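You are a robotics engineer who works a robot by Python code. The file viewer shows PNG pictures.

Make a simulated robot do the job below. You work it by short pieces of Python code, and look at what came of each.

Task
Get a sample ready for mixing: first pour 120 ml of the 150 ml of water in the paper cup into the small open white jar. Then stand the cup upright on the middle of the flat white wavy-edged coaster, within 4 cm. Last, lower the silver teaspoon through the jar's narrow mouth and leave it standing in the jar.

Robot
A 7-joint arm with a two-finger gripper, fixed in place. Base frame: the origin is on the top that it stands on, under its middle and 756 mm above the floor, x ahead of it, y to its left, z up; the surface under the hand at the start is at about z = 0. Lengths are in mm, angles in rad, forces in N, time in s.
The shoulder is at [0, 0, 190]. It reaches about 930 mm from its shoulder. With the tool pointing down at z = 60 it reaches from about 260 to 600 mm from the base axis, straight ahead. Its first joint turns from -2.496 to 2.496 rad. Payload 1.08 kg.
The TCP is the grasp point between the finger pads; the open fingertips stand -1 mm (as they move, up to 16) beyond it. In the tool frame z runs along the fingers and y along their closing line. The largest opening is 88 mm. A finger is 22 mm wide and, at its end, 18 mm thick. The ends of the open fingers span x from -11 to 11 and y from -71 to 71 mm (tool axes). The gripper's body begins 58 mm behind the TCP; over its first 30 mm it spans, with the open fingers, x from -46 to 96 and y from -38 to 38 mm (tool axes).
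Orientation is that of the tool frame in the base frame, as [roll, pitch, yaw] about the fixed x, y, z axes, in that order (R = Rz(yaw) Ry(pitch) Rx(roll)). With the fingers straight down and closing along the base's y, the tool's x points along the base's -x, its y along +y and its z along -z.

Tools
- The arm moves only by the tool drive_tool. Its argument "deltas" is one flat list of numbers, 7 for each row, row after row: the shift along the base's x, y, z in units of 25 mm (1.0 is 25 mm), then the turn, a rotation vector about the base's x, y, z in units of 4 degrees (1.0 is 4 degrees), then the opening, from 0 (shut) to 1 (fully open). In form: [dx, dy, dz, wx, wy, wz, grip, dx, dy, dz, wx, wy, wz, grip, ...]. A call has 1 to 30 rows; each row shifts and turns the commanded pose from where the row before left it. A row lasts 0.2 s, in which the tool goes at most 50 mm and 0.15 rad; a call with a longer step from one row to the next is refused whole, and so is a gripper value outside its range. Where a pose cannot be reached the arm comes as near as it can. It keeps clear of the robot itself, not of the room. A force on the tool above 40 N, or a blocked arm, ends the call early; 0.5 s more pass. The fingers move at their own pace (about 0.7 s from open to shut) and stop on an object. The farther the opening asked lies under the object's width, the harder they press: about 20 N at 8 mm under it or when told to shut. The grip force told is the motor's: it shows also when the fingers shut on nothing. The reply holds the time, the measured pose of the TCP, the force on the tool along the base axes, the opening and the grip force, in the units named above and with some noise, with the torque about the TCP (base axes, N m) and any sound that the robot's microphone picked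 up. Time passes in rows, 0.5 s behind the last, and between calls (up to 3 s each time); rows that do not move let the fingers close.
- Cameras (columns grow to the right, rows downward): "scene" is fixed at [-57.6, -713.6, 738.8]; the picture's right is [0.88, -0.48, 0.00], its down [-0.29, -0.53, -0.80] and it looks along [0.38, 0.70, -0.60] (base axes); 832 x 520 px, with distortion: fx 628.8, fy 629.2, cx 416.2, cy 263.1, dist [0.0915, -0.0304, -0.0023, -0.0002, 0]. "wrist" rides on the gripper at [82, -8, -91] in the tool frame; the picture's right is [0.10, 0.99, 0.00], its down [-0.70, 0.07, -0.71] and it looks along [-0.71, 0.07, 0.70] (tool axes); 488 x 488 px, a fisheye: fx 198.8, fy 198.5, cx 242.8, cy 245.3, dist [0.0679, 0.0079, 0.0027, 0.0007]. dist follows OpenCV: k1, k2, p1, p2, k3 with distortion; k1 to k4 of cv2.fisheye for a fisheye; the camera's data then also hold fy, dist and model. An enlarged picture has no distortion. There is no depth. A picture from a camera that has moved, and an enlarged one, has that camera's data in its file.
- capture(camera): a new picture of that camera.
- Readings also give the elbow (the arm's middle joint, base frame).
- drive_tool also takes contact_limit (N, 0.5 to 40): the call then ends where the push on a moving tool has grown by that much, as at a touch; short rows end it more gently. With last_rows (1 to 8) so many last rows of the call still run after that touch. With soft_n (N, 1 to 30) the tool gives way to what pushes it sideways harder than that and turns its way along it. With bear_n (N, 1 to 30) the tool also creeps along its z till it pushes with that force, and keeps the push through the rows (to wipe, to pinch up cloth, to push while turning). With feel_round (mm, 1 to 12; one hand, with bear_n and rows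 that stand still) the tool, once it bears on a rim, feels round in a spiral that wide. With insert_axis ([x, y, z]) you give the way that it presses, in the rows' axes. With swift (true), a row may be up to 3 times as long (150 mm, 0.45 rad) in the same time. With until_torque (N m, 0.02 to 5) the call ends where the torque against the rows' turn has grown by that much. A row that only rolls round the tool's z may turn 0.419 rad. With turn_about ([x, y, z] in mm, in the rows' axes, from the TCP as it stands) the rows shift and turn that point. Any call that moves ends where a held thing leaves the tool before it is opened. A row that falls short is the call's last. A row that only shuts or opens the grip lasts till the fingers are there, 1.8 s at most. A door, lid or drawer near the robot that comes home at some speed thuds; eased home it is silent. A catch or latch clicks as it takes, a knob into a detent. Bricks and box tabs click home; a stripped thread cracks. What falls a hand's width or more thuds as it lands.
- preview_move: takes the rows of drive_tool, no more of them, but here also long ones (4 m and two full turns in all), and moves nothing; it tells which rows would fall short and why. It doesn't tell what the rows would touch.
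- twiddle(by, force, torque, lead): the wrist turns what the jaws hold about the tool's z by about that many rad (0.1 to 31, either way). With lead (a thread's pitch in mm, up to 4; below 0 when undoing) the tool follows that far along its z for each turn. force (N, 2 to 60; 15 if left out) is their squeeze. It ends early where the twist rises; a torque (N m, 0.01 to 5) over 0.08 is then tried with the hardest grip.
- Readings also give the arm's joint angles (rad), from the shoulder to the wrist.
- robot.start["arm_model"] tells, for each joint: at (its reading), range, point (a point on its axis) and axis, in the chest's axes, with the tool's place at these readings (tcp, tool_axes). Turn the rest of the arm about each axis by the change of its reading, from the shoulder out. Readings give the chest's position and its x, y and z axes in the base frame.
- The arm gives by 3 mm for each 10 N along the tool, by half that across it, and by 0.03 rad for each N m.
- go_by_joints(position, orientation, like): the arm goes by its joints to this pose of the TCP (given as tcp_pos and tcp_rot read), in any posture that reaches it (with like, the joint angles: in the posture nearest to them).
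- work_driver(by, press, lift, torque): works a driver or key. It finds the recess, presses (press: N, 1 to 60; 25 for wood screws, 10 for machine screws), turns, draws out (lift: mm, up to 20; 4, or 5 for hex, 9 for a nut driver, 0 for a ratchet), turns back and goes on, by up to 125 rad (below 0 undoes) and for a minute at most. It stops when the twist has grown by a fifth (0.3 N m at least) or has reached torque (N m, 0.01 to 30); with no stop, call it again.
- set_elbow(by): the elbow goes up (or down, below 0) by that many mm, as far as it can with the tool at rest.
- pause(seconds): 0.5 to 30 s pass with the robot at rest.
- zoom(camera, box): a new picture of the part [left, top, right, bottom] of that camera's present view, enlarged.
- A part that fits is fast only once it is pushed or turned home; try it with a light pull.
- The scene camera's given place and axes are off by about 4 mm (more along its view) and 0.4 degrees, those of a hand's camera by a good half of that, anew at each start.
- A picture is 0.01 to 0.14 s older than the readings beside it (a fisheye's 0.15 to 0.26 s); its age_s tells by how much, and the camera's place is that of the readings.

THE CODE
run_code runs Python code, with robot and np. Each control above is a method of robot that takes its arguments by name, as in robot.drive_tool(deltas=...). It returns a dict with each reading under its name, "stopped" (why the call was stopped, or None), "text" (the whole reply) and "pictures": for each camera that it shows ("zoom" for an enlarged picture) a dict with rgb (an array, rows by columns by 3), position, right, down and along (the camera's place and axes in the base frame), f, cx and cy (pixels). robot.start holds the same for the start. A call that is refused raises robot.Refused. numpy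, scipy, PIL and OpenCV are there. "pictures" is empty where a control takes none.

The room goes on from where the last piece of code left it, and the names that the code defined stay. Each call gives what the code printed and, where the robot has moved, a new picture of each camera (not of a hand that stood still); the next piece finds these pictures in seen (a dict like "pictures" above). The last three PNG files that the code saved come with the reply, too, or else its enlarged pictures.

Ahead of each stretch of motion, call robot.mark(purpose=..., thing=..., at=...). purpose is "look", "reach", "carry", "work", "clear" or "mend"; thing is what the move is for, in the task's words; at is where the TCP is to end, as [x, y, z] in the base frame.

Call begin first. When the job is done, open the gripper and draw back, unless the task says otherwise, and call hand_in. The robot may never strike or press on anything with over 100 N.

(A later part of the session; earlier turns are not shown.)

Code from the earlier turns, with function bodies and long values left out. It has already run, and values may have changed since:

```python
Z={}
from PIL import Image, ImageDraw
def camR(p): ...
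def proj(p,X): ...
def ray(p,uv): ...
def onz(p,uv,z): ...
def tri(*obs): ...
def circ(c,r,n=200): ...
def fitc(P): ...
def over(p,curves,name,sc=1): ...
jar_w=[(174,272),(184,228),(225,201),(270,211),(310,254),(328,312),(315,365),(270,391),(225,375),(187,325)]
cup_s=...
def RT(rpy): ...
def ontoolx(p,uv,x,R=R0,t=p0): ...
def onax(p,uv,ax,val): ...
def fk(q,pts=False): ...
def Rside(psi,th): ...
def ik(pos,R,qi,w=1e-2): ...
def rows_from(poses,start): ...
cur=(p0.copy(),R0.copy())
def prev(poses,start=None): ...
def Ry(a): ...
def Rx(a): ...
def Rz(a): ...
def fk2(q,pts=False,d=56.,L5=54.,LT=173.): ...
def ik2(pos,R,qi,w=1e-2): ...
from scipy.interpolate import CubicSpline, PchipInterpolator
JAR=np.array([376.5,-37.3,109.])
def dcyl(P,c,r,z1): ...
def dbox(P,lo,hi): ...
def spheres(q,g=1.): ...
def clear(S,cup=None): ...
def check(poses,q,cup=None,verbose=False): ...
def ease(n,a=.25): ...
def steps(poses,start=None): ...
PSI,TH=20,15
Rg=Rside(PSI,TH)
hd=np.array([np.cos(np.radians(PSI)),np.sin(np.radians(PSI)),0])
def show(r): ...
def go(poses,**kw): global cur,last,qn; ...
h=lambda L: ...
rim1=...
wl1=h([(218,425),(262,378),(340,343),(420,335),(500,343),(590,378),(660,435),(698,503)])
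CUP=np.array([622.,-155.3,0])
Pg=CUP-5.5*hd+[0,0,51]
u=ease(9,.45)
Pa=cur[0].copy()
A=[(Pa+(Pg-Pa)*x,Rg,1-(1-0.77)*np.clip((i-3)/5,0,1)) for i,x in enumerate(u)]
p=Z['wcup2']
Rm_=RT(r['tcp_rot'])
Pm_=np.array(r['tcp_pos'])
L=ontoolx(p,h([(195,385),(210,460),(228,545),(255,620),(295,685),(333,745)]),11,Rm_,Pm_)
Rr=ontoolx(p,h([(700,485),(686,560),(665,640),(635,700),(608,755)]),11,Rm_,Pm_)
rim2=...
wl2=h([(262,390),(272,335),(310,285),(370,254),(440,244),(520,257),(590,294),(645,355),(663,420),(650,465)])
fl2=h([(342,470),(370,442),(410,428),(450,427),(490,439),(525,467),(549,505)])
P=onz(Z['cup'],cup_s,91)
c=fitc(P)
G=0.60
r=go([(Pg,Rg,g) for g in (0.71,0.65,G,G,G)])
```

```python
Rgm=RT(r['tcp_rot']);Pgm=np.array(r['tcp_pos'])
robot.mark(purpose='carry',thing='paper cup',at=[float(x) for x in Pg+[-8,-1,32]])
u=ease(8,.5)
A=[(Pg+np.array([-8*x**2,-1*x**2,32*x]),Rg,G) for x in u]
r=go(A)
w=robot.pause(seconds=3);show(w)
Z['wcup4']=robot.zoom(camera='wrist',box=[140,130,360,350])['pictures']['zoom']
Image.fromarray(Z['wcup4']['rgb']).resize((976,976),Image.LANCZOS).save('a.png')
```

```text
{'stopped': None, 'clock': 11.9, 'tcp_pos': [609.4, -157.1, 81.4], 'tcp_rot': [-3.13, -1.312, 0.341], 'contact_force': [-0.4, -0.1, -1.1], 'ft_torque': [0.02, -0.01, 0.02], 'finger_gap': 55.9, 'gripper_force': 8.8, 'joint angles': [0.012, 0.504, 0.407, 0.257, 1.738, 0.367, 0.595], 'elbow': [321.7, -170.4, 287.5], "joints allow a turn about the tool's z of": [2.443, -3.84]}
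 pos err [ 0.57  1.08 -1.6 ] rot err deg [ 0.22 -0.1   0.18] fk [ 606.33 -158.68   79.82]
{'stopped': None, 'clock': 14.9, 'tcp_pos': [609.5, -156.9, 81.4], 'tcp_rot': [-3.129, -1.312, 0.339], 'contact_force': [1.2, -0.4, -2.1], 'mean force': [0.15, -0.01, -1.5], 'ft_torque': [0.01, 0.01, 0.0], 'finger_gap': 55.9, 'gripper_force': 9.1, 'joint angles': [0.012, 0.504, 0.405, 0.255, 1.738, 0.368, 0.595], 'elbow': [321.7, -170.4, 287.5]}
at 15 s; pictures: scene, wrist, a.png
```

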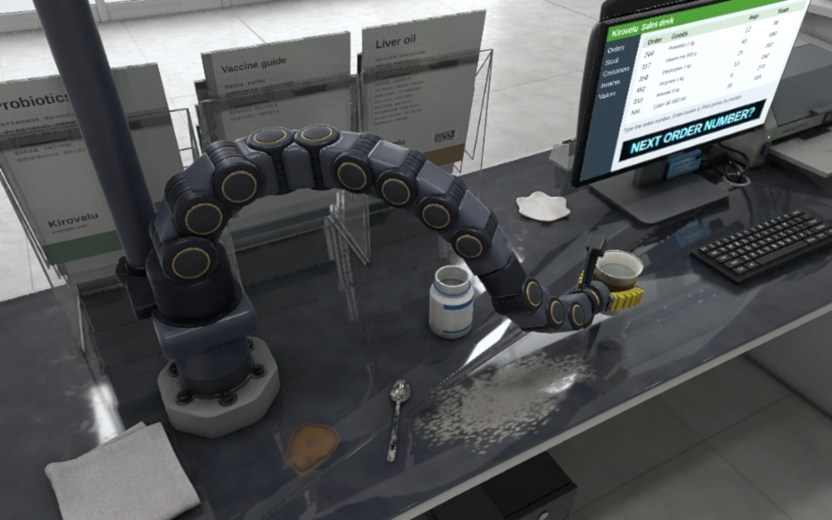

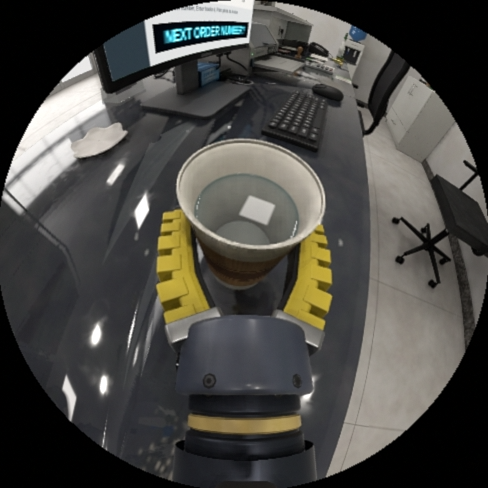

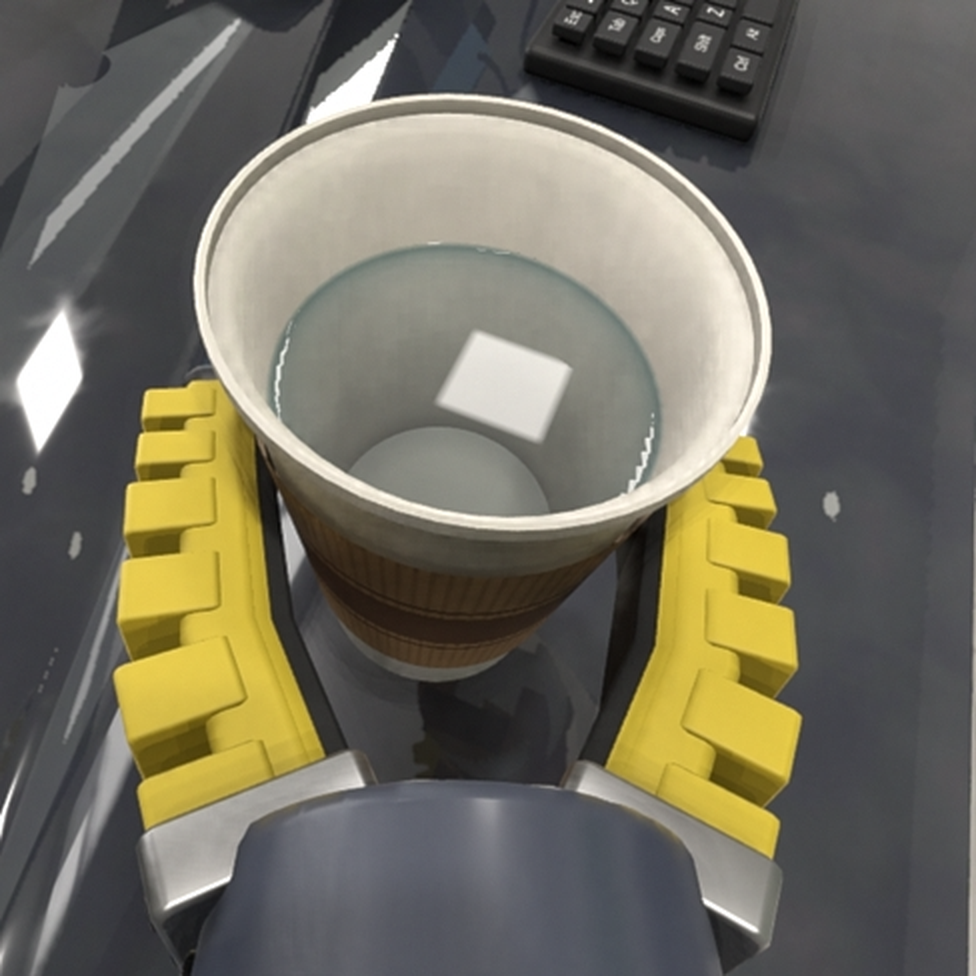

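```python
# inner profile
zz=np.arange(4.5,88.6,.25)
def rin(z): return np.interp(z,[0,66.5,80,84,86.5,88.7],[23.7,31.1,32.9,33.9,36.3,36.7])
def Vplane(phi,hh,zz=zz,rf=rin):
    # water: z*cos - f*sin <= hh
    c,s_=np.cos(np.radians(phi)),np.sin(np.radians(phi)); r_=rf(zz); f0=np.clip((zz*c-hh)/max(s_,1e-6)/r_,-1,1)
    return (r_**2*(np.arccos(f0)-f0*np.sqrt(1-f0**2))).sum()*.25/1000
def Vmax(phi,head=0):
    c,s_=np.cos(np.radians(phi)),np.sin(np.radians(phi)); m=zz>80
    return Vplane(phi,(zz[m]*c-rin(zz[m])*s_).max()+head)
print('V upright',Vplane(0,66.5))
for ph in range(24,82,3): print(ph,[round(Vmax(ph,hd_),1) for hd_ in(0,1,2,3,5)])
# cup frame in tool
Rc0=Rz(np.radians(PSI)); CT_R=Rgm.T@Rc0; CT_p=Rgm.T@(np.array([622.7,-154.8,0])-Pgm); CT_p[1]=0; print(CT_R,CT_p)
LIP=np.array([38.,0,88.])
def rout(z): return np.interp(z,[0,15,15.5,71,71.5,84,86,88.7],[25.5,27.2,28.3,34.4,33.4,35,37.9,38])
cz,ca=np.meshgrid(np.arange(0,89,1.),np.radians(np.arange(-180,180,6.)));cupS=np.c_[(rout(cz)*np.cos(ca)).ravel(),(rout(cz)*np.sin(ca)).ravel(),cz.ravel()]
def djar(P): return np.minimum(np.minimum(dcyl(P,JAR,28,109),dcyl(P,JAR,31,96)),dcyl(P,JAR,36.5,86))
PP=65.
def cuppose(phi,s_,hh,psi=None,lat=0):
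    psi=PP if psi is None else psi
    Rc=Rz(np.radians(psi))@Ry(np.radians(phi)); lip=JAR+Rz(np.radians(psi))@np.array([s_,lat,hh]); return lip-Rc@LIP,Rc
def tool_of(pc,Rc): R=Rc@CT_R.T; return pc-R@CT_p,R
def cup_of(P,R): return P+R@CT_p,R@CT_R
for ph in [12,20,26,30,35,40,50,60,70]:
    o=[]
    for s_ in(-30,-20,-14,-10,-6):
        for hh in np.arange(2,70,1.):
            pc,Rc=cuppose(ph,s_,hh)
            if djar(cupS@Rc.T+pc).min()>4: break
        o.append((s_,hh))
    print(ph,[(a,int(b)) for a,b in o])
```

```text
V upright 149.91941804995344
24 [np.float64(169.2), np.float64(172.8), np.float64(176.5), np.float64(180.1), np.float64(187.0)]
27 [np.float64(162.0), np.float64(165.7), np.float64(169.4), np.float64(173.0), np.float64(180.1)]
30 [np.float64(154.7), np.float64(158.4), np.float64(162.1), np.float64(165.8), np.float64(173.0)]
33 [np.float64(147.0), np.float64(150.8), np.float64(154.6), np.float64(158.3), np.float64(165.7)]
36 [np.float64(139.1), np.float64(142.9), np.float64(146.7), np.float64(150.6), np.float64(158.1)]
39 [np.float64(130.7), np.float64(134.6), np.float64(138.5), np.float64(142.4), np.float64(150.2)]
42 [np.float64(121.9), np.float64(125.8), np.float64(129.9), np.float64(133.9), np.float64(141.9)]
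45 [np.float64(112.4), np.float64(116.5), np.float64(120.6), np.float64(124.8), np.float64(133.0)]
48 [np.float64(102.3), np.float64(106.5), np.float64(110.8), np.float64(115.0), np.float64(123.5)]
51 [np.float64(91.4), np.float64(95.7), np.float64(100.1), np.float64(104.5), np.float64(113.3)]
54 [np.float64(79.5), np.float64(84.0), np.float64(88.5), np.float64(93.1), np.float64(102.3)]
57 [np.float64(66.9), np.float64(71.3), np.float64(75.9), np.float64(80.6), np.float64(90.1)]
60 [np.float64(55.1), np.float64(59.4), np.float64(63.9), np.float64(68.5), np.float64(77.9)]
63 [np.float64(44.6), np.float64(48.7), np.float64(52.9), np.float64(57.3), np.float64(66.5)]
66 [np.float64(34.8), np.float64(38.6), np.float64(42.6), np.float64(46.8), np.float64(55.5)]
69 [np.float64(25.9), np.float64(29.4), np.float64(33.1), np.float64(37.0), np.float64(45.3)]
72 [np.float64(17.9), np.float64(21.0), np.float64(24.4), np.float64(28.0), np.float64(35.8)]
75 [np.float64(11.0), np.float64(13.7), np.float64(16.7), np.float64(20.0), np.float64(27.1)]
78 [np.float64(5.6), np.float64(7.8), np.float64(10.4), np.float64(13.3), np.float64(19.8)]
81 [np.float64(1.7), np.float64(3.4), np.float64(5.5), np.float64(7.9), np.float64(13.7)]
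[[ 0.25 -0.    0.97]
 [-0.   -1.   -0.  ]
 [ 0.97 -0.   -0.25]] [-45.99   0.    19.72]
12 [(-30, 6), (-20, 35), (-14, 50), (-10, 62), (-6, 69)]
20 [(-30, 5), (-20, 22), (-14, 34), (-10, 42), (-6, 50)]
26 [(-30, 5), (-20, 17), (-14, 27), (-10, 33), (-6, 40)]
30 [(-30, 5), (-20, 15), (-14, 23), (-10, 29), (-6, 34)]
35 [(-30, 4), (-20, 12), (-14, 20), (-10, 24), (-6, 29)]
40 [(-30, 4), (-20, 10), (-14, 17), (-10, 21), (-6, 25)]
50 [(-30, 4), (-20, 7), (-14, 13), (-10, 15), (-6, 18)]
60 [(-30, 4), (-20, 6), (-14, 9), (-10, 11), (-6, 13)]
70 [(-30, 4), (-20, 5), (-14, 5), (-10, 7), (-6, 8)]
at 15 s; pictures: none, as the robot has not moved
```

```python
def bez(Ps,x):
    Ps=[np.array(p,float) for p in Ps]
    while len(Ps)>1: Ps=[a+(b-a)*x for a,b in zip(Ps[:-1],Ps[1:])]
    return Ps[0]
def sm(x,a,b): t=np.clip((x-a)/(b-a),0,1); return t*t*(3-2*t)
SAG=np.array([0,0,1.5])
pc,Rc=cuppose(22,-21,28);Pe,Re=tool_of(pc,Rc);Pe=Pe+SAG;print(Pe)
d65=np.array([np.cos(np.radians(PP)),np.sin(np.radians(PP)),0])
n=26;u=ease(n,.35);Ps=[cur[0],cur[0]+[-110,-10,25],Pe-60*d65+[35,0,-3],Pe]
A=[]
for i,x in enumerate(u):
    t=(i+1)/n; Rc=Rz(np.radians(PSI+(PP-PSI)*sm(t,0,.85)))@Ry(np.radians(22*sm(t,.5,1)))
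    A.append((bez(Ps,x),Rc@CT_R.T,G))
print(steps(A))
print([round(djar(cupS@cup_of(P-SAG,R)[1].T+cup_of(P-SAG,R)[0]).min()) for P,R,g in A])
print(check(A[::2]+A[-1:],qn,None,True)[0])
def pourpose(ph):
    s_=np.interp(ph,[22,30,40,50,60,75],[-21,-12,-10,-9,-8,-8]);hh=np.interp(ph,[22,30,40,50,60,75],[28,28,23,18,15,13])
    P,R=tool_of(*cuppose(ph,s_,hh));return (P+SAG,R,G)
print(prev(A[1::2]+[pourpose(ph) for ph in(26,30,35,40,45,50,55,60,65,70,75)])['text'])
```

```text
[ 343.84 -107.54  119.79]
(np.float64(19.6), np.float64(0.053))
[195, 193, 189, 182, 173, 162, 149, 134, 119, 104, 90, 77, 66, 56, 47, 40, 35, 30, 26, 22, 19, 15, 12, 10, 9, 9]
[ 608. -158.   83.] [0.01 0.5  0.41 0.26 1.74 0.37 0.6 ] {'jar': 117, 'stand': 133, 'mon': 230, 'table': 54, '-err': 0}
[ 601. -159.   85.] [0.03 0.5  0.41 0.26 1.68 0.37 0.6 ] {'jar': 122, 'stand': 136, 'mon': 236, 'table': 56, '-err': 0}
[ 582. -160.   89.] [0.08 0.49 0.42 0.27 1.57 0.39 0.59] {'jar': 127, 'stand': 142, 'mon': 252, 'table': 60, '-err': 0}
[ 551. -162.   94.] [0.14 0.47 0.43 0.29 1.4  0.41 0.57] {'jar': 122, 'stand': 150, 'mon': 277, 'table': 65, '-err': 0}
[ 513. -162.  100.] [0.23 0.45 0.44 0.3  1.22 0.43 0.54] {'jar': 91, 'stand': 160, 'mon': 309, 'table': 71, '-err': 0}
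[ 475. -161.  105.] [0.31 0.44 0.45 0.32 1.04 0.44 0.52] {'jar': 63, 'stand': 169, 'mon': 343, 'table': 77, '-err': 0}
[ 439. -157.  110.] [0.38 0.43 0.44 0.33 0.89 0.46 0.51] {'jar': 44, 'stand': 177, 'mon': 362, 'table': 81, '-err': 0}
[ 406. -151.  113.] [0.44 0.41 0.44 0.34 0.74 0.46 0.5 ] {'jar': 38, 'stand': 182, 'mon': 376, 'table': 87, '-err': 0}
[ 379. -142.  116.] [0.5  0.39 0.43 0.36 0.6  0.44 0.5 ] {'jar': 40, 'stand': 185, 'mon': 387, 'table': 95, '-err': 0}
[ 360. -131.  118.] [0.54 0.36 0.42 0.39 0.48 0.41 0.53] {'jar': 44, 'stand': 186, 'mon': 394, 'table': 105, '-err': 0}
[ 349. -120.  119.] [0.56 0.33 0.4  0.42 0.41 0.36 0.56] {'jar': 45, 'stand': 185, 'mon': 394, 'table': 106, '-err': 0}
[ 345. -111.  120.] [0.57 0.31 0.39 0.45 0.38 0.32 0.6 ] {'jar': 43, 'stand': 184, 'mon': 393, 'table': 107, '-err': 0}
[ 344. -108.  120.] [0.57 0.3  0.37 0.46 0.37 0.3  0.62] {'jar': 42, 'stand': 182, 'mon': 392, 'table': 107, '-err': 0}
[ 344. -108.  120.] [0.57 0.3  0.37 0.46 0.36 0.3  0.63] {'jar': 42, 'stand': 182, 'mon': 392, 'table': 107, '-err': 0}
{'jar': np.float64(38.1), 'stand': np.float64(133.4), 'mon': np.float64(230.3), 'table': np.float64(54.2), '-err': np.float64(-0.0)}
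every row is in reach
at 15 s; pictures: scene, wrist
```

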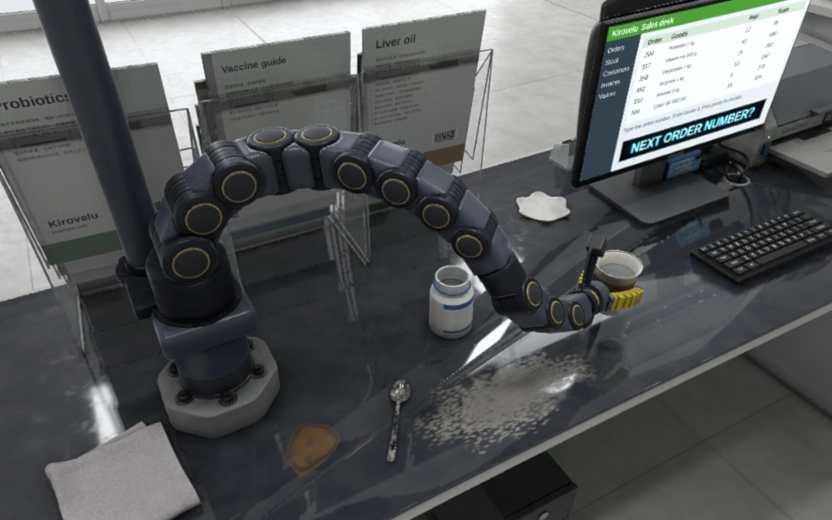

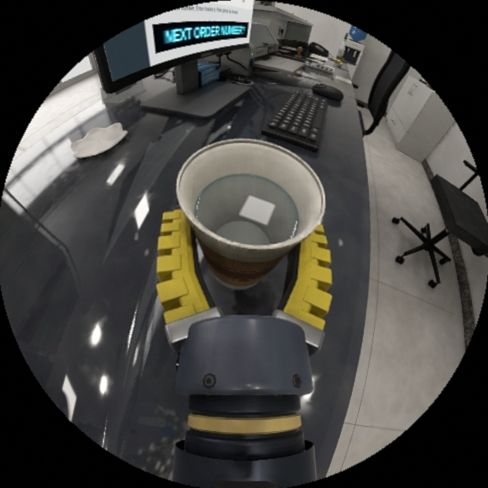

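```python
JAR=np.array([374.5,-39,108.])
pc,Rc=cuppose(20,-26,29);Pe,Re=tool_of(pc,Rc);Pe=Pe+SAG
Ps=[cur[0],cur[0]+[-110,-10,25],Pe-55*d65+[35,0,-3],Pe]
A=[]
for i,x in enumerate(u):
    t=(i+1)/n; Rc=Rz(np.radians(PSI+(PP-PSI)*sm(t,0,.85)))@Ry(np.radians(20*sm(t,.5,1)))
    A.append((bez(Ps,x),Rc@CT_R.T,G))
print(min([round(djar(cupS@cup_of(P-SAG,R)[1].T+cup_of(P-SAG,R)[0]).min()) for P,R,g in A]))
robot.mark(purpose='carry',thing='paper cup',at=[float(x) for x in Pe])
r=go(A)
w=robot.pause(seconds=4);show(w)
Z['wj5']=robot.zoom(camera='wrist',box=[160,70,340,250])['pictures']['zoom']
Image.fromarray(Z['wj5']['rgb']).resize((976,976),Image.LANCZOS).save('a.png')
Z['sj5']=robot.zoom(camera='scene',box=[370,210,530,345])['pictures']['zoom']
Image.fromarray(Z['sj5']['rgb']).save('b.png')
```

```text
12
{'stopped': None, 'clock': 20.4, 'tcp_pos': [339.8, -112.7, 115.6], 'tcp_rot': [3.138, -0.966, 1.131], 'contact_force': [-1.0, -0.6, -1.4], 'ft_torque': [0.0, -0.03, 0.0], 'finger_gap': 55.9, 'gripper_force': 8.9, 'joint angles': [0.642, 0.318, 0.309, 0.461, 0.501, 0.318, 0.517], 'elbow': [187.5, -270.4, 408.1], "joints allow a turn about the tool's z of": [2.618, -3.84]}
 pos err [-0.22  0.45 -2.23] rot err deg [ 0.04 -0.19 -0.06] fk [ 338.38 -111.87  115.16]
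{'stopped': None, 'clock': 24.5, 'tcp_pos': [339.9, -112.8, 115.9], 'tcp_rot': [3.135, -0.966, 1.133], 'contact_force': [0.7, 0.1, -2.1], 'mean force': [-0.02, -0.09, -1.61], 'ft_torque': [0.0, 0.0, -0.04], 'finger_gap': 55.7, 'gripper_force': 8.7, 'joint angles': [0.642, 0.318, 0.309, 0.461, 0.501, 0.318, 0.517], 'elbow': [187.5, -270.4, 408.1]}
at 25 s; pictures: scene, wrist, a.png, b.png
```

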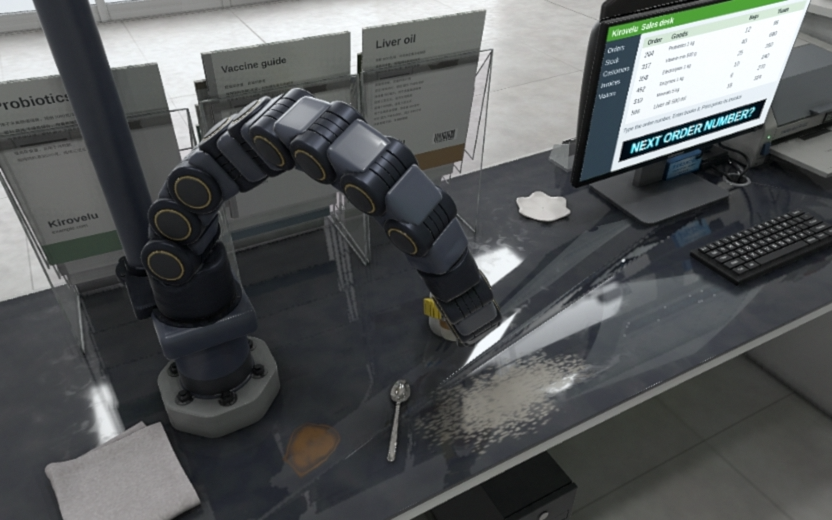

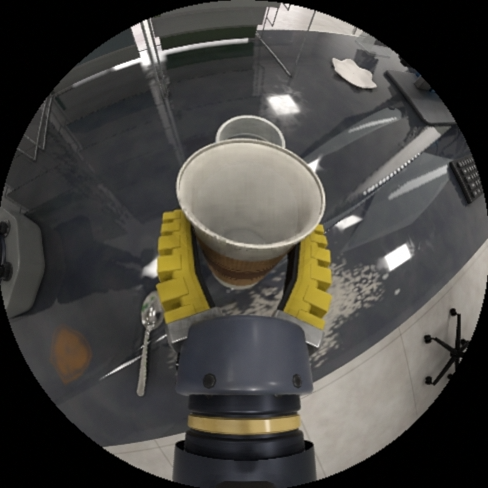

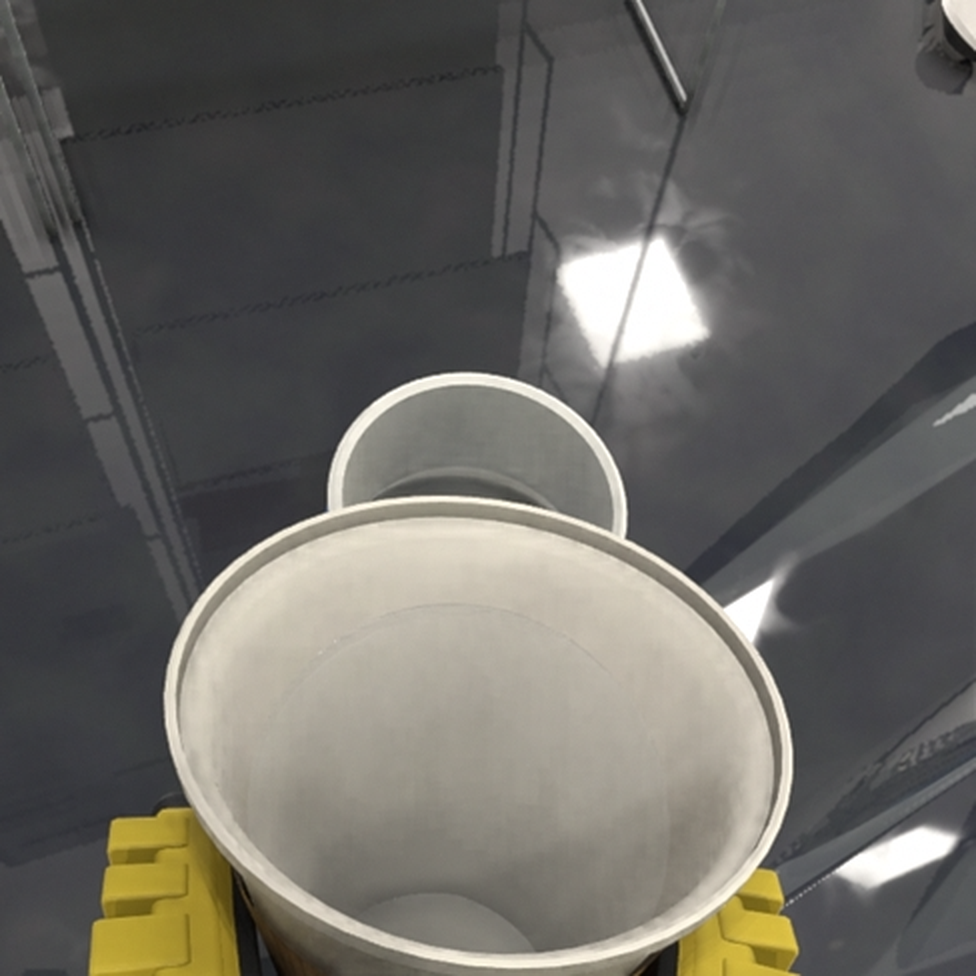

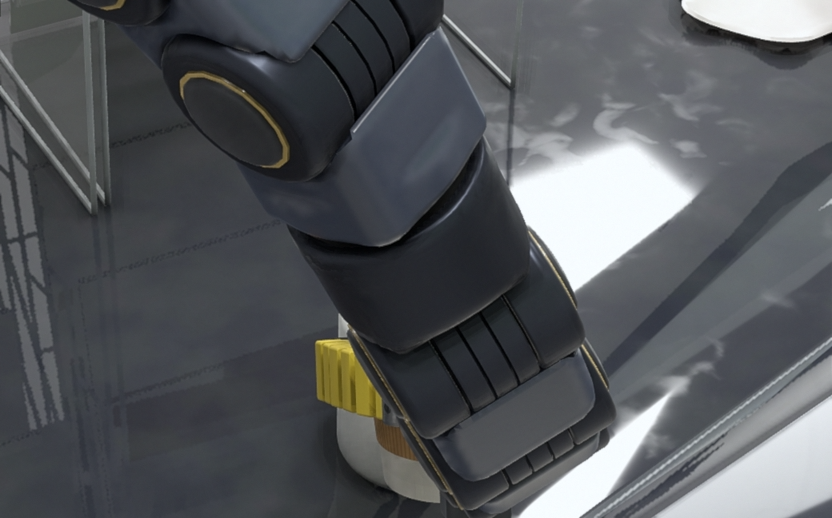

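```python
p=Z['wj5']
jr=h([(328,503),(336,455),(370,407),(420,379),(470,372),(530,385),(580,418),(615,468),(627,520)])
for z in [104,106,108,110,112]: print(z,fitc(onz(p,jr,z)),fitc(onz(Z['wjar'],jar_w,z)))
Pm_,Rm_=np.array(w['tcp_pos']),RT(w['tcp_rot']);pc,Rc=cup_of(Pm_,Rm_);print('lip',pc+Rc@LIP,'tilt',np.degrees(np.arccos(Rc[2,2])))
def cupring(pc,Rc,z,r_): return circ([0,0,z],r_)@Rc.T+pc
def waterline(pc,Rc,V):
    up=Rc[2];ph=np.degrees(np.arccos(up[2]));lo,hi=-60,100
    for i in range(40):
        m=(lo+hi)/2
        if Vplane(ph,m)>V: hi=m
        else: lo=m
    out=[];zf=np.arange(4.5,88.7,.1)
    for a in np.linspace(0,2*np.pi,240):
        Q=np.c_[rin(zf)*np.cos(a),rin(zf)*np.sin(a),zf];e=Q@up-m;k=np.where(np.diff(np.sign(e))!=0)[0]
        if len(k): out.append(Q[k[0]])
    for y in np.linspace(-24,24,60):
        x=(m-4.5*up[2]-y*up[1])/up[0]
        if np.hypot(x,y)<24.2: out.append([x,y,4.5])
    return np.array(out)@Rc.T+pc
over(p,[cupring(pc,Rc,88.6,38),circ(JAR,27.8),waterline(pc,Rc,150)],'a.png',2)
Z['wsp5']=robot.zoom(camera='wrist',box=[90,285,205,400])['pictures']['zoom']
Image.fromarray(Z['wsp5']['rgb']).resize((976,976),Image.LANCZOS).save('b.png')
Z['wco5']=robot.zoom(camera='wrist',box=[310,20,410,120])['pictures']['zoom']
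Image.fromarray(Z['wco5']['rgb']).resize((976,976),Image.LANCZOS).save('c.png')
```

```text
104 [378.97 -37.73  28.69   0.15] [375.8  -38.74  28.46   0.43]
106 [378.08 -39.2   28.26   0.15] [375.56 -38.29  28.3    0.43]
108 [377.19 -40.68  27.83   0.15] [375.33 -37.84  28.13   0.43]
110 [376.29 -42.15  27.39   0.15] [375.09 -37.39  27.96   0.42]
112 [375.4  -43.62  26.96   0.14] [374.86 -36.94  27.8    0.42]
lip [363.37 -62.25 136.68] tilt 19.884834172910665
at 25 s; pictures: a.png, b.png, c.png
```

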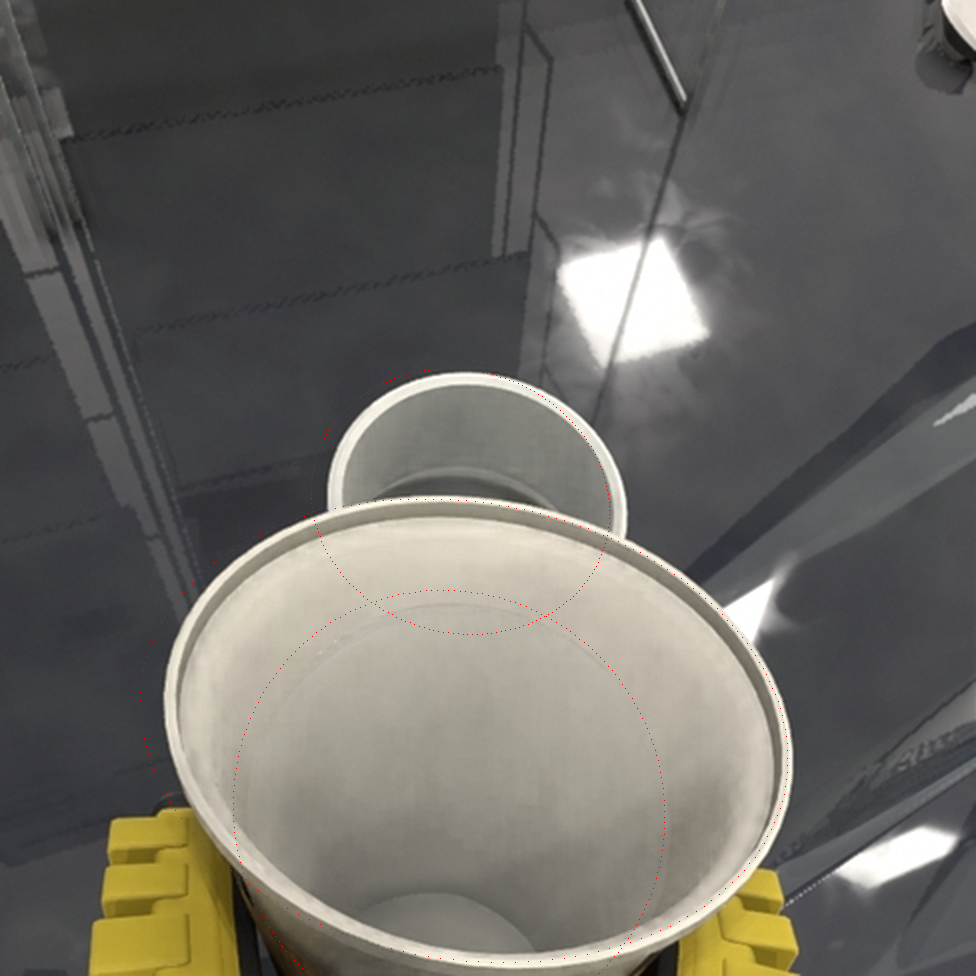

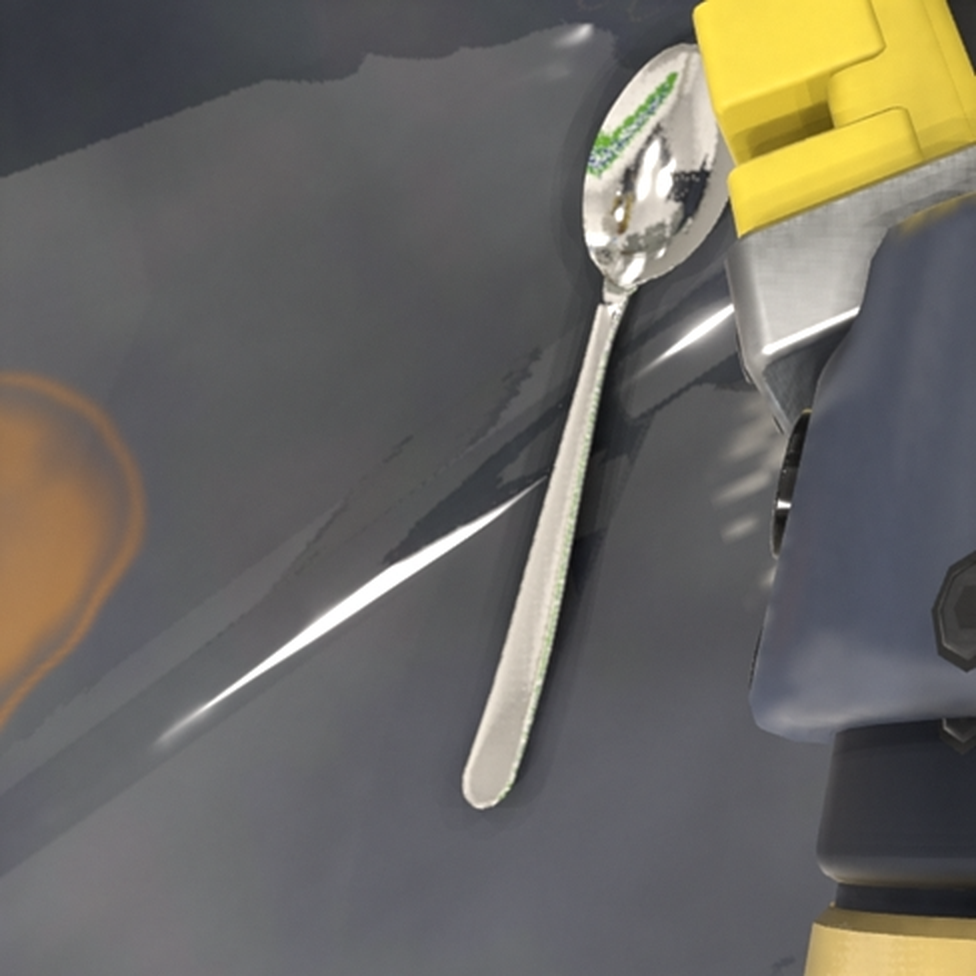

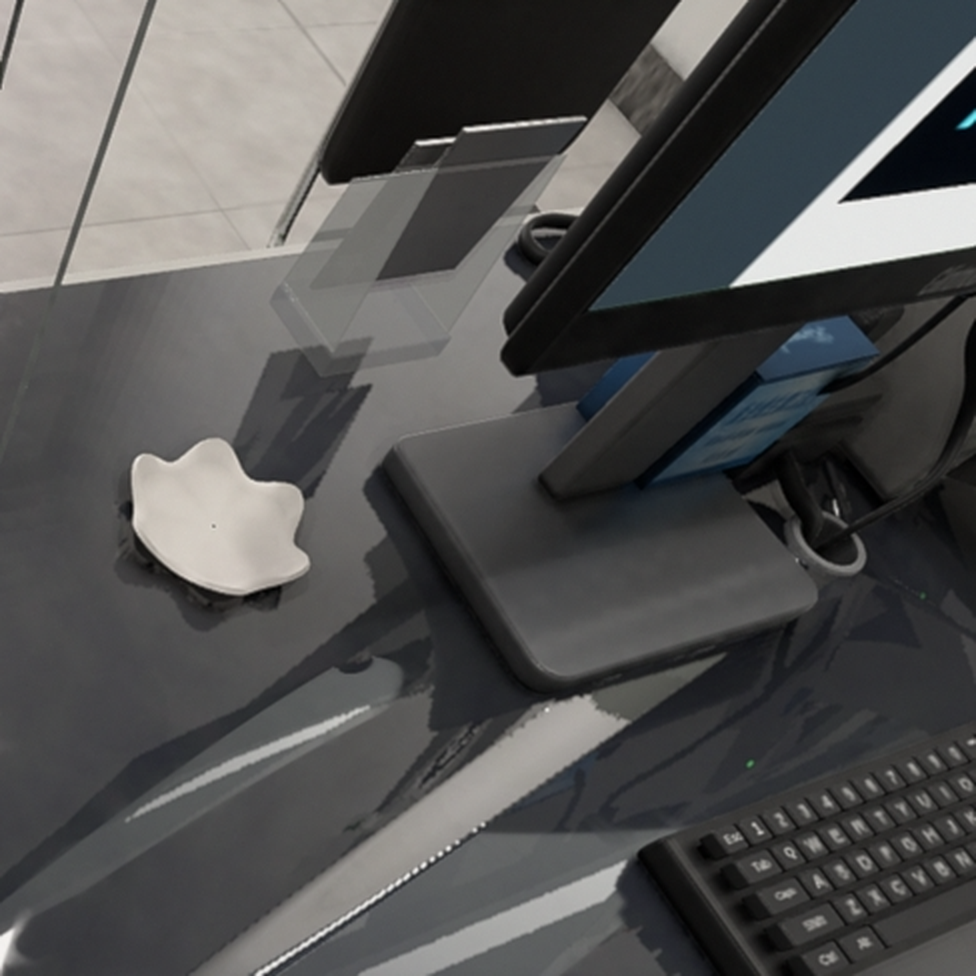

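```python
JAR=np.array([376.7,-39.7,107.5]);SAG=np.array([0,-.3,2.0])
def pourpose(ph):
    s_=PchipInterpolator([20,30,40,50,60,80],[-26.5,-12.5,-10,-9,-8,-8])(ph);hh=PchipInterpolator([20,30,40,50,60,80],[29.5,28.5,23.5,18.5,15,13])(ph)
    P,R=tool_of(*cuppose(ph,float(s_),float(hh)));return (P+SAG,R,G)
print(pourpose(20)[0],cur[0])
phs=20+44*ease(30,.15)
A=[pourpose(x) for x in phs]
off=cur[0]-pourpose(20)[0]
A=[(P+off*(1-sm(i+1,0,6)),R,g) for i,(P,R,g) in enumerate(A)]
print(steps(A),[round(djar(cupS@cup_of(P-SAG,R)[1].T+cup_of(P-SAG,R)[0]).min(),1) for P,R,g in A])
robot.mark(purpose='work',thing='pour water from the paper cup into the white jar',at=[float(x) for x in A[-1][0]])
r=go(A)
Image.fromarray(r['pictures']['wrist']['rgb']).resize((976,976),Image.LANCZOS).save('a.png') if 'wrist' in r['pictures'] else None
w=robot.pause(seconds=4);show(w)
Z['wp6']=robot.zoom(camera='wrist',box=[160,80,340,260])['pictures']['zoom']
Pm_,Rm_=np.array(w['tcp_pos']),RT(w['tcp_rot']);pc,Rc=cup_of(Pm_,Rm_);print('lip',pc+Rc@LIP,'tilt',np.degrees(np.arccos(Rc[2,2])))
Image.fromarray(Z['wp6']['rgb']).resize((976,976),Image.LANCZOS).save('b.png')
```

```text
[ 342.01 -114.6   118.33] [ 340.02 -113.15  117.83]
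(np.float64(2.7), np.float64(0.03)) [np.float64(12.1), np.float64(11.4), np.float64(10.1), np.float64(8.5), np.float64(7.1), np.float64(6.0), np.float64(5.3), np.float64(5.2), np.float64(5.3), np.float64(5.3), np.float64(5.3), np.float64(5.2), np.float64(5.2), np.float64(5.2), np.float64(5.2), np.float64(5.2), np.float64(5.2), np.float64(5.3), np.float64(5.3), np.float64(5.3), np.float64(5.4), np.float64(5.4), np.float64(5.4), np.float64(5.5), np.float64(5.8), np.float64(6.2), np.float64(6.6), np.float64(6.9), np.float64(7.1), np.float64(7.1)]
{'stopped': None, 'clock': 30.6, 'tcp_pos': [351.5, -97.2, 145.9], 'tcp_rot': [3.135, -0.196, 1.129], 'contact_force': [0.0, 0.2, -1.0], 'ft_torque': [-0.02, 0.0, -0.04], 'finger_gap': 56.0, 'gripper_force': 6.4, 'joint angles': [0.445, 0.187, -0.106, 0.515, 0.705, 0.201, 1.082], 'elbow': [261.3, -84.8, 514.3], "joints allow a turn about the tool's z of": [2.094, -5.236]}
 pos err [ 1.13 -0.54 -1.84] rot err deg [-0.08 -0.17 -0.14] fk [349.78 -96.57 146.34]
{'stopped': None, 'clock': 34.7, 'tcp_pos': [351.2, -97.1, 145.5], 'tcp_rot': [3.135, -0.196, 1.129], 'contact_force': [0.4, -0.3, -0.1], 'mean force': [0.02, 0.07, -0.78], 'ft_torque': [0.03, -0.02, -0.01], 'finger_gap': 56.0, 'gripper_force': 6.4, 'joint angles': [0.443, 0.187, -0.106, 0.515, 0.703, 0.201, 1.08], 'elbow': [261.3, -84.8, 514.3]}
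lip [374.34 -47.78 121.63] tilt 64.00147367981594
at 35 s; pictures: scene, wrist, b.png
```

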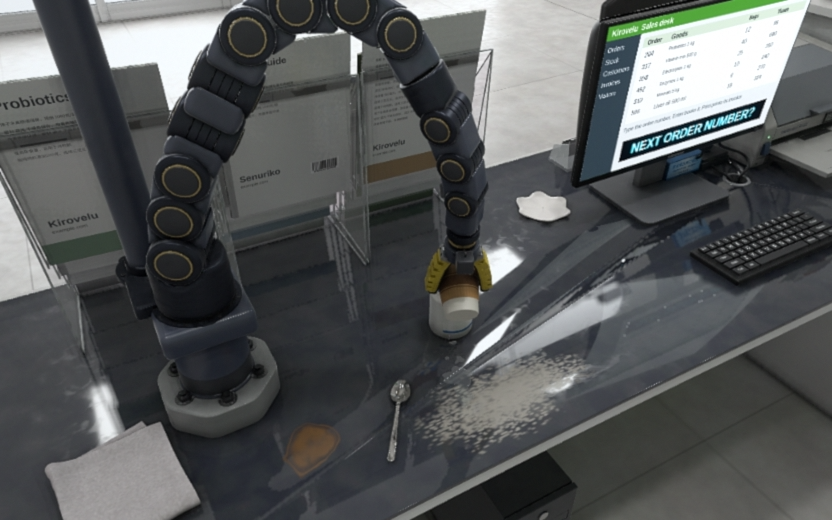

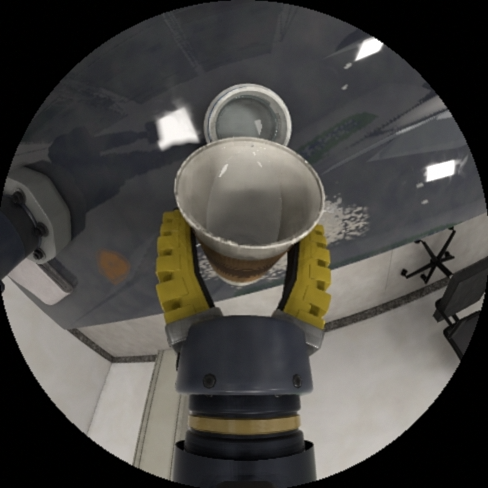

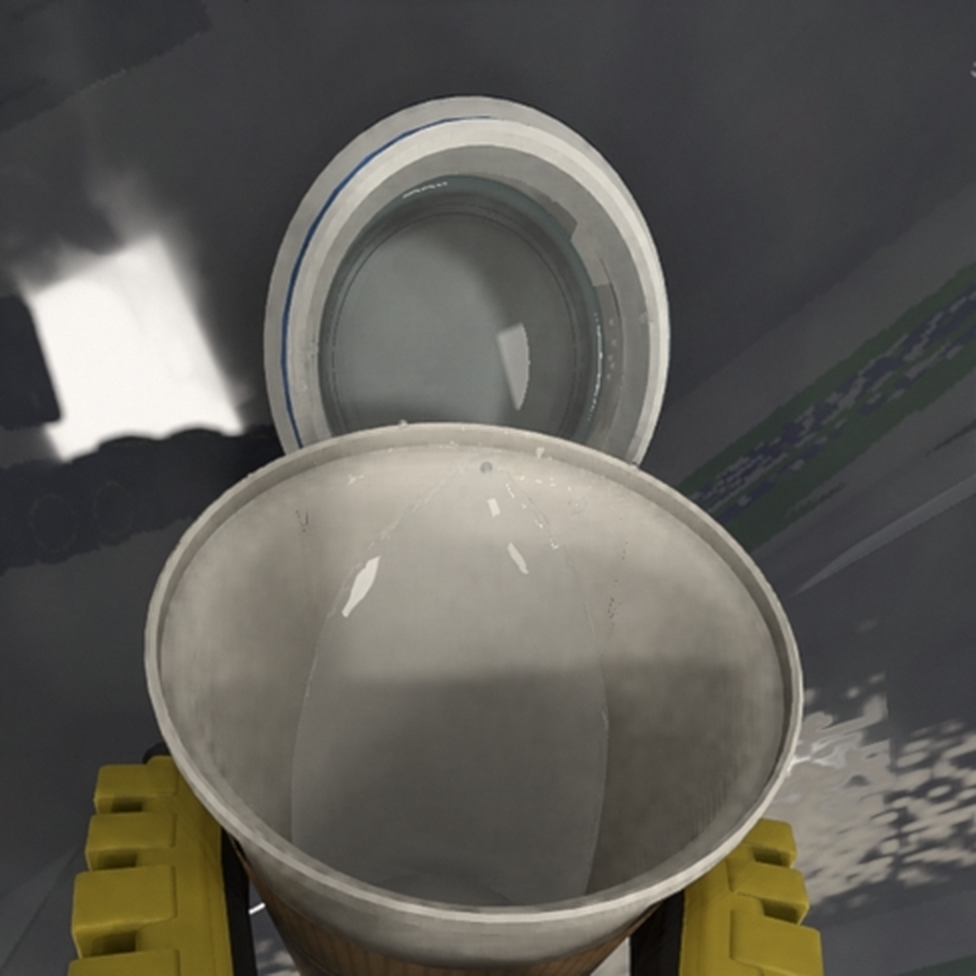

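```python
p=Z['wp6']
over(p,[cupring(pc,Rc,88.6,38),waterline(pc,Rc,41),waterline(pc,Rc,55),circ(JAR,27.8)],'a.png',2)
Z['sj6']=robot.zoom(camera='scene',box=[400,250,520,370])['pictures']['zoom']
Image.fromarray(Z['sj6']['rgb']).save('b.png')
Z['wcup6']=robot.zoom(camera='wrist',box=[140,130,360,350])['pictures']['zoom']
a=np.array(Image.fromarray(Z['wcup6']['rgb']).resize((976,976),Image.LANCZOS));b=np.array(Image.fromarray(Z['wcup4']['rgb']).resize((976,976),Image.LANCZOS))
Image.fromarray(np.dstack([a[...,1],b[...,1],b[...,1]])).save('c.png')
```

```text
at 35 s; pictures: a.png, b.png, c.png
```

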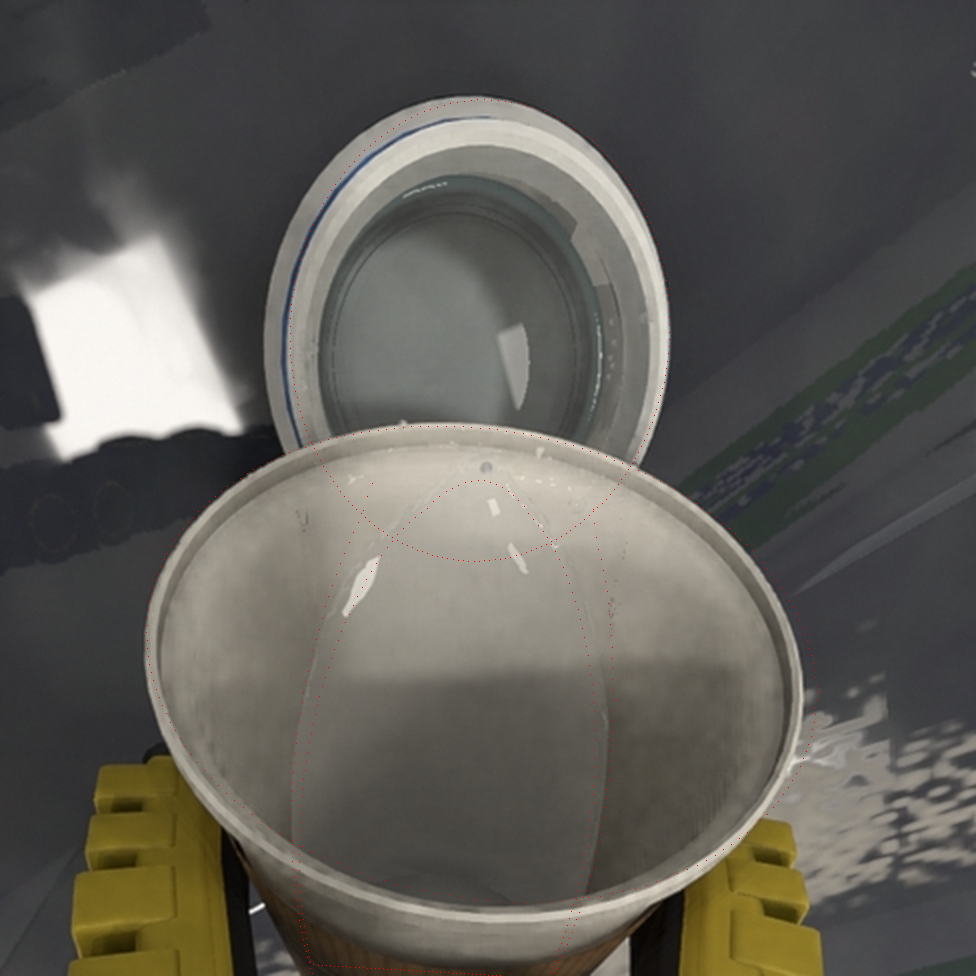

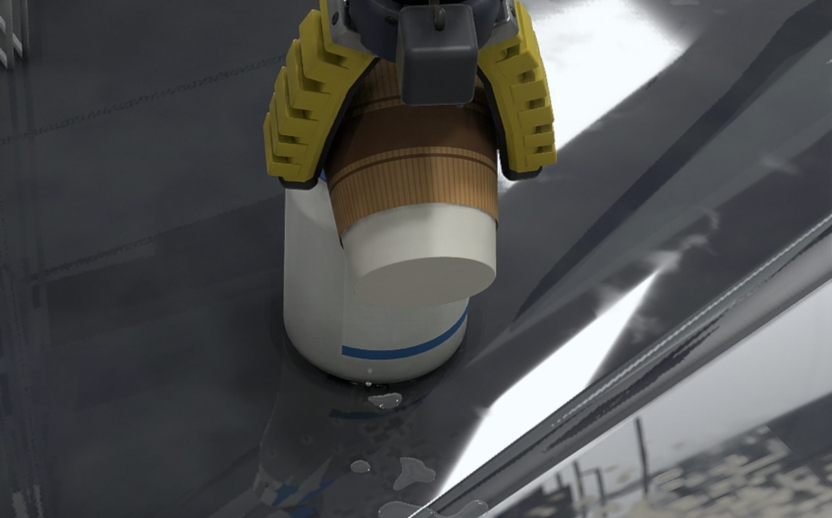

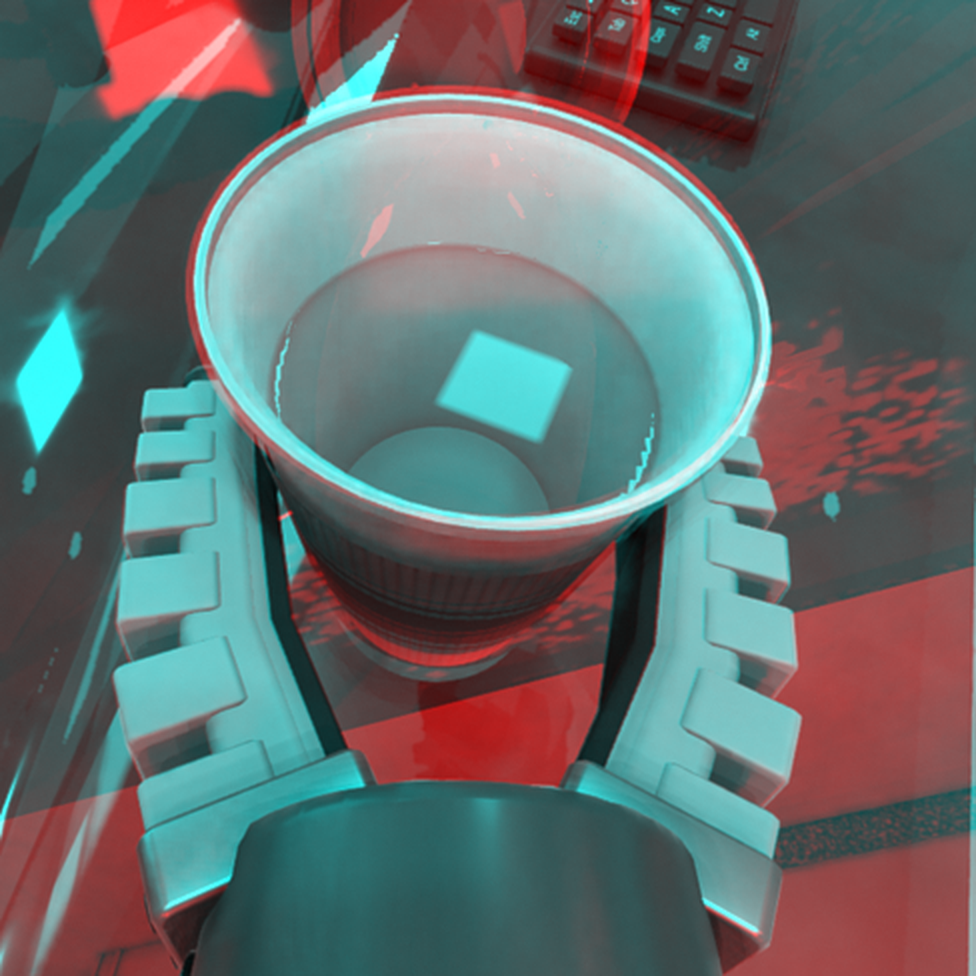

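```python
Z['sp6']=robot.zoom(camera='scene',box=[400,325,520,400])['pictures']['zoom']
Image.fromarray(Z['sp6']['rgb']).save('a.png')
Z['wsp6']=robot.zoom(camera='wrist',box=[170,200,330,330])['pictures']['zoom']
Image.fromarray(Z['wsp6']['rgb']).resize((976,976),Image.LANCZOS).save('b.png')
print(onz(Z['sj6'],[(385,400),(360,467),(413,472),(430,510)],0))
```

```text
[[ 359.77  -73.93    0.  ]
 [ 332.9  -100.17    0.  ]
 [ 349.04 -111.91    0.  ]
 [ 344.35 -131.46    0.  ]]
at 35 s; pictures: a.png, b.png
```

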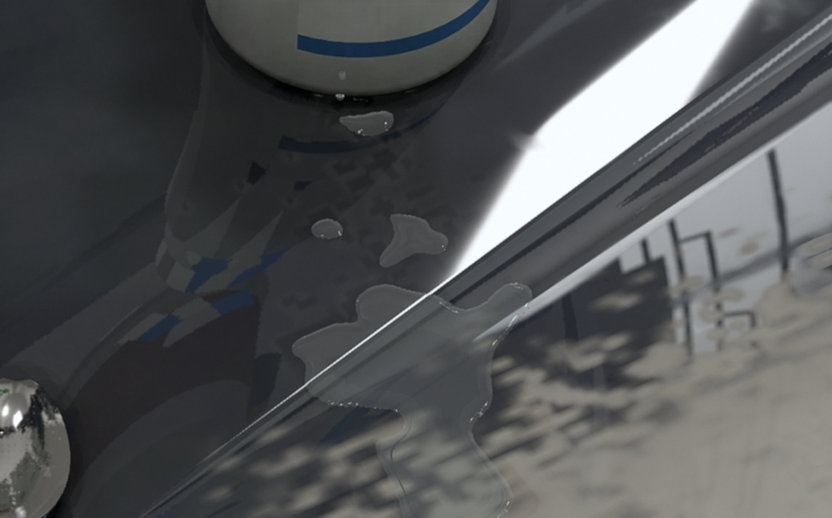

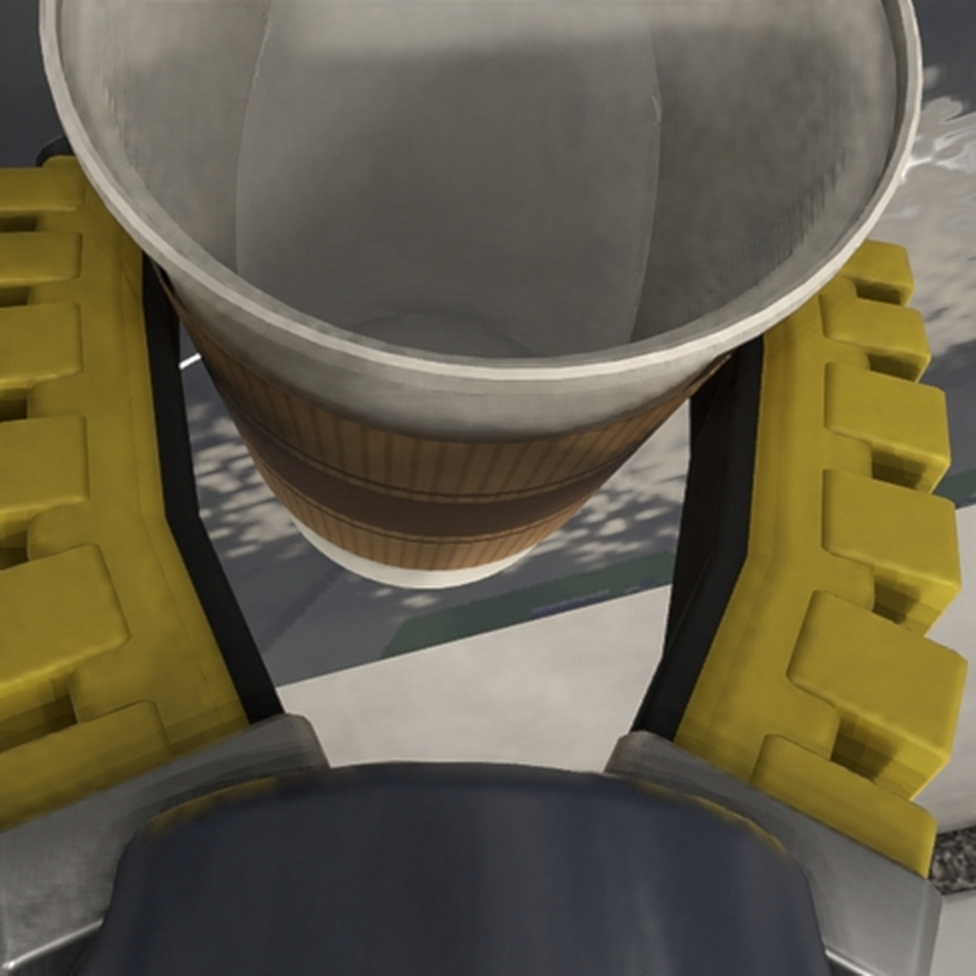

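```python
Z['sp7']=robot.zoom(camera='scene',box=[390,335,550,435])['pictures']['zoom']
im=Z['sp7']['rgb'].astype(float);Image.fromarray(np.clip((im-40)*2,0,255).astype(np.uint8)).resize((1248,777),Image.LANCZOS).save('a.png')
Z['wj7']=robot.zoom(camera='wrist',box=[198,75,298,175])['pictures']['zoom']
Image.fromarray(Z['wj7']['rgb']).resize((976,976),Image.LANCZOS).save('b.png')
```

```text
at 35 s; pictures: a.png, b.png
```

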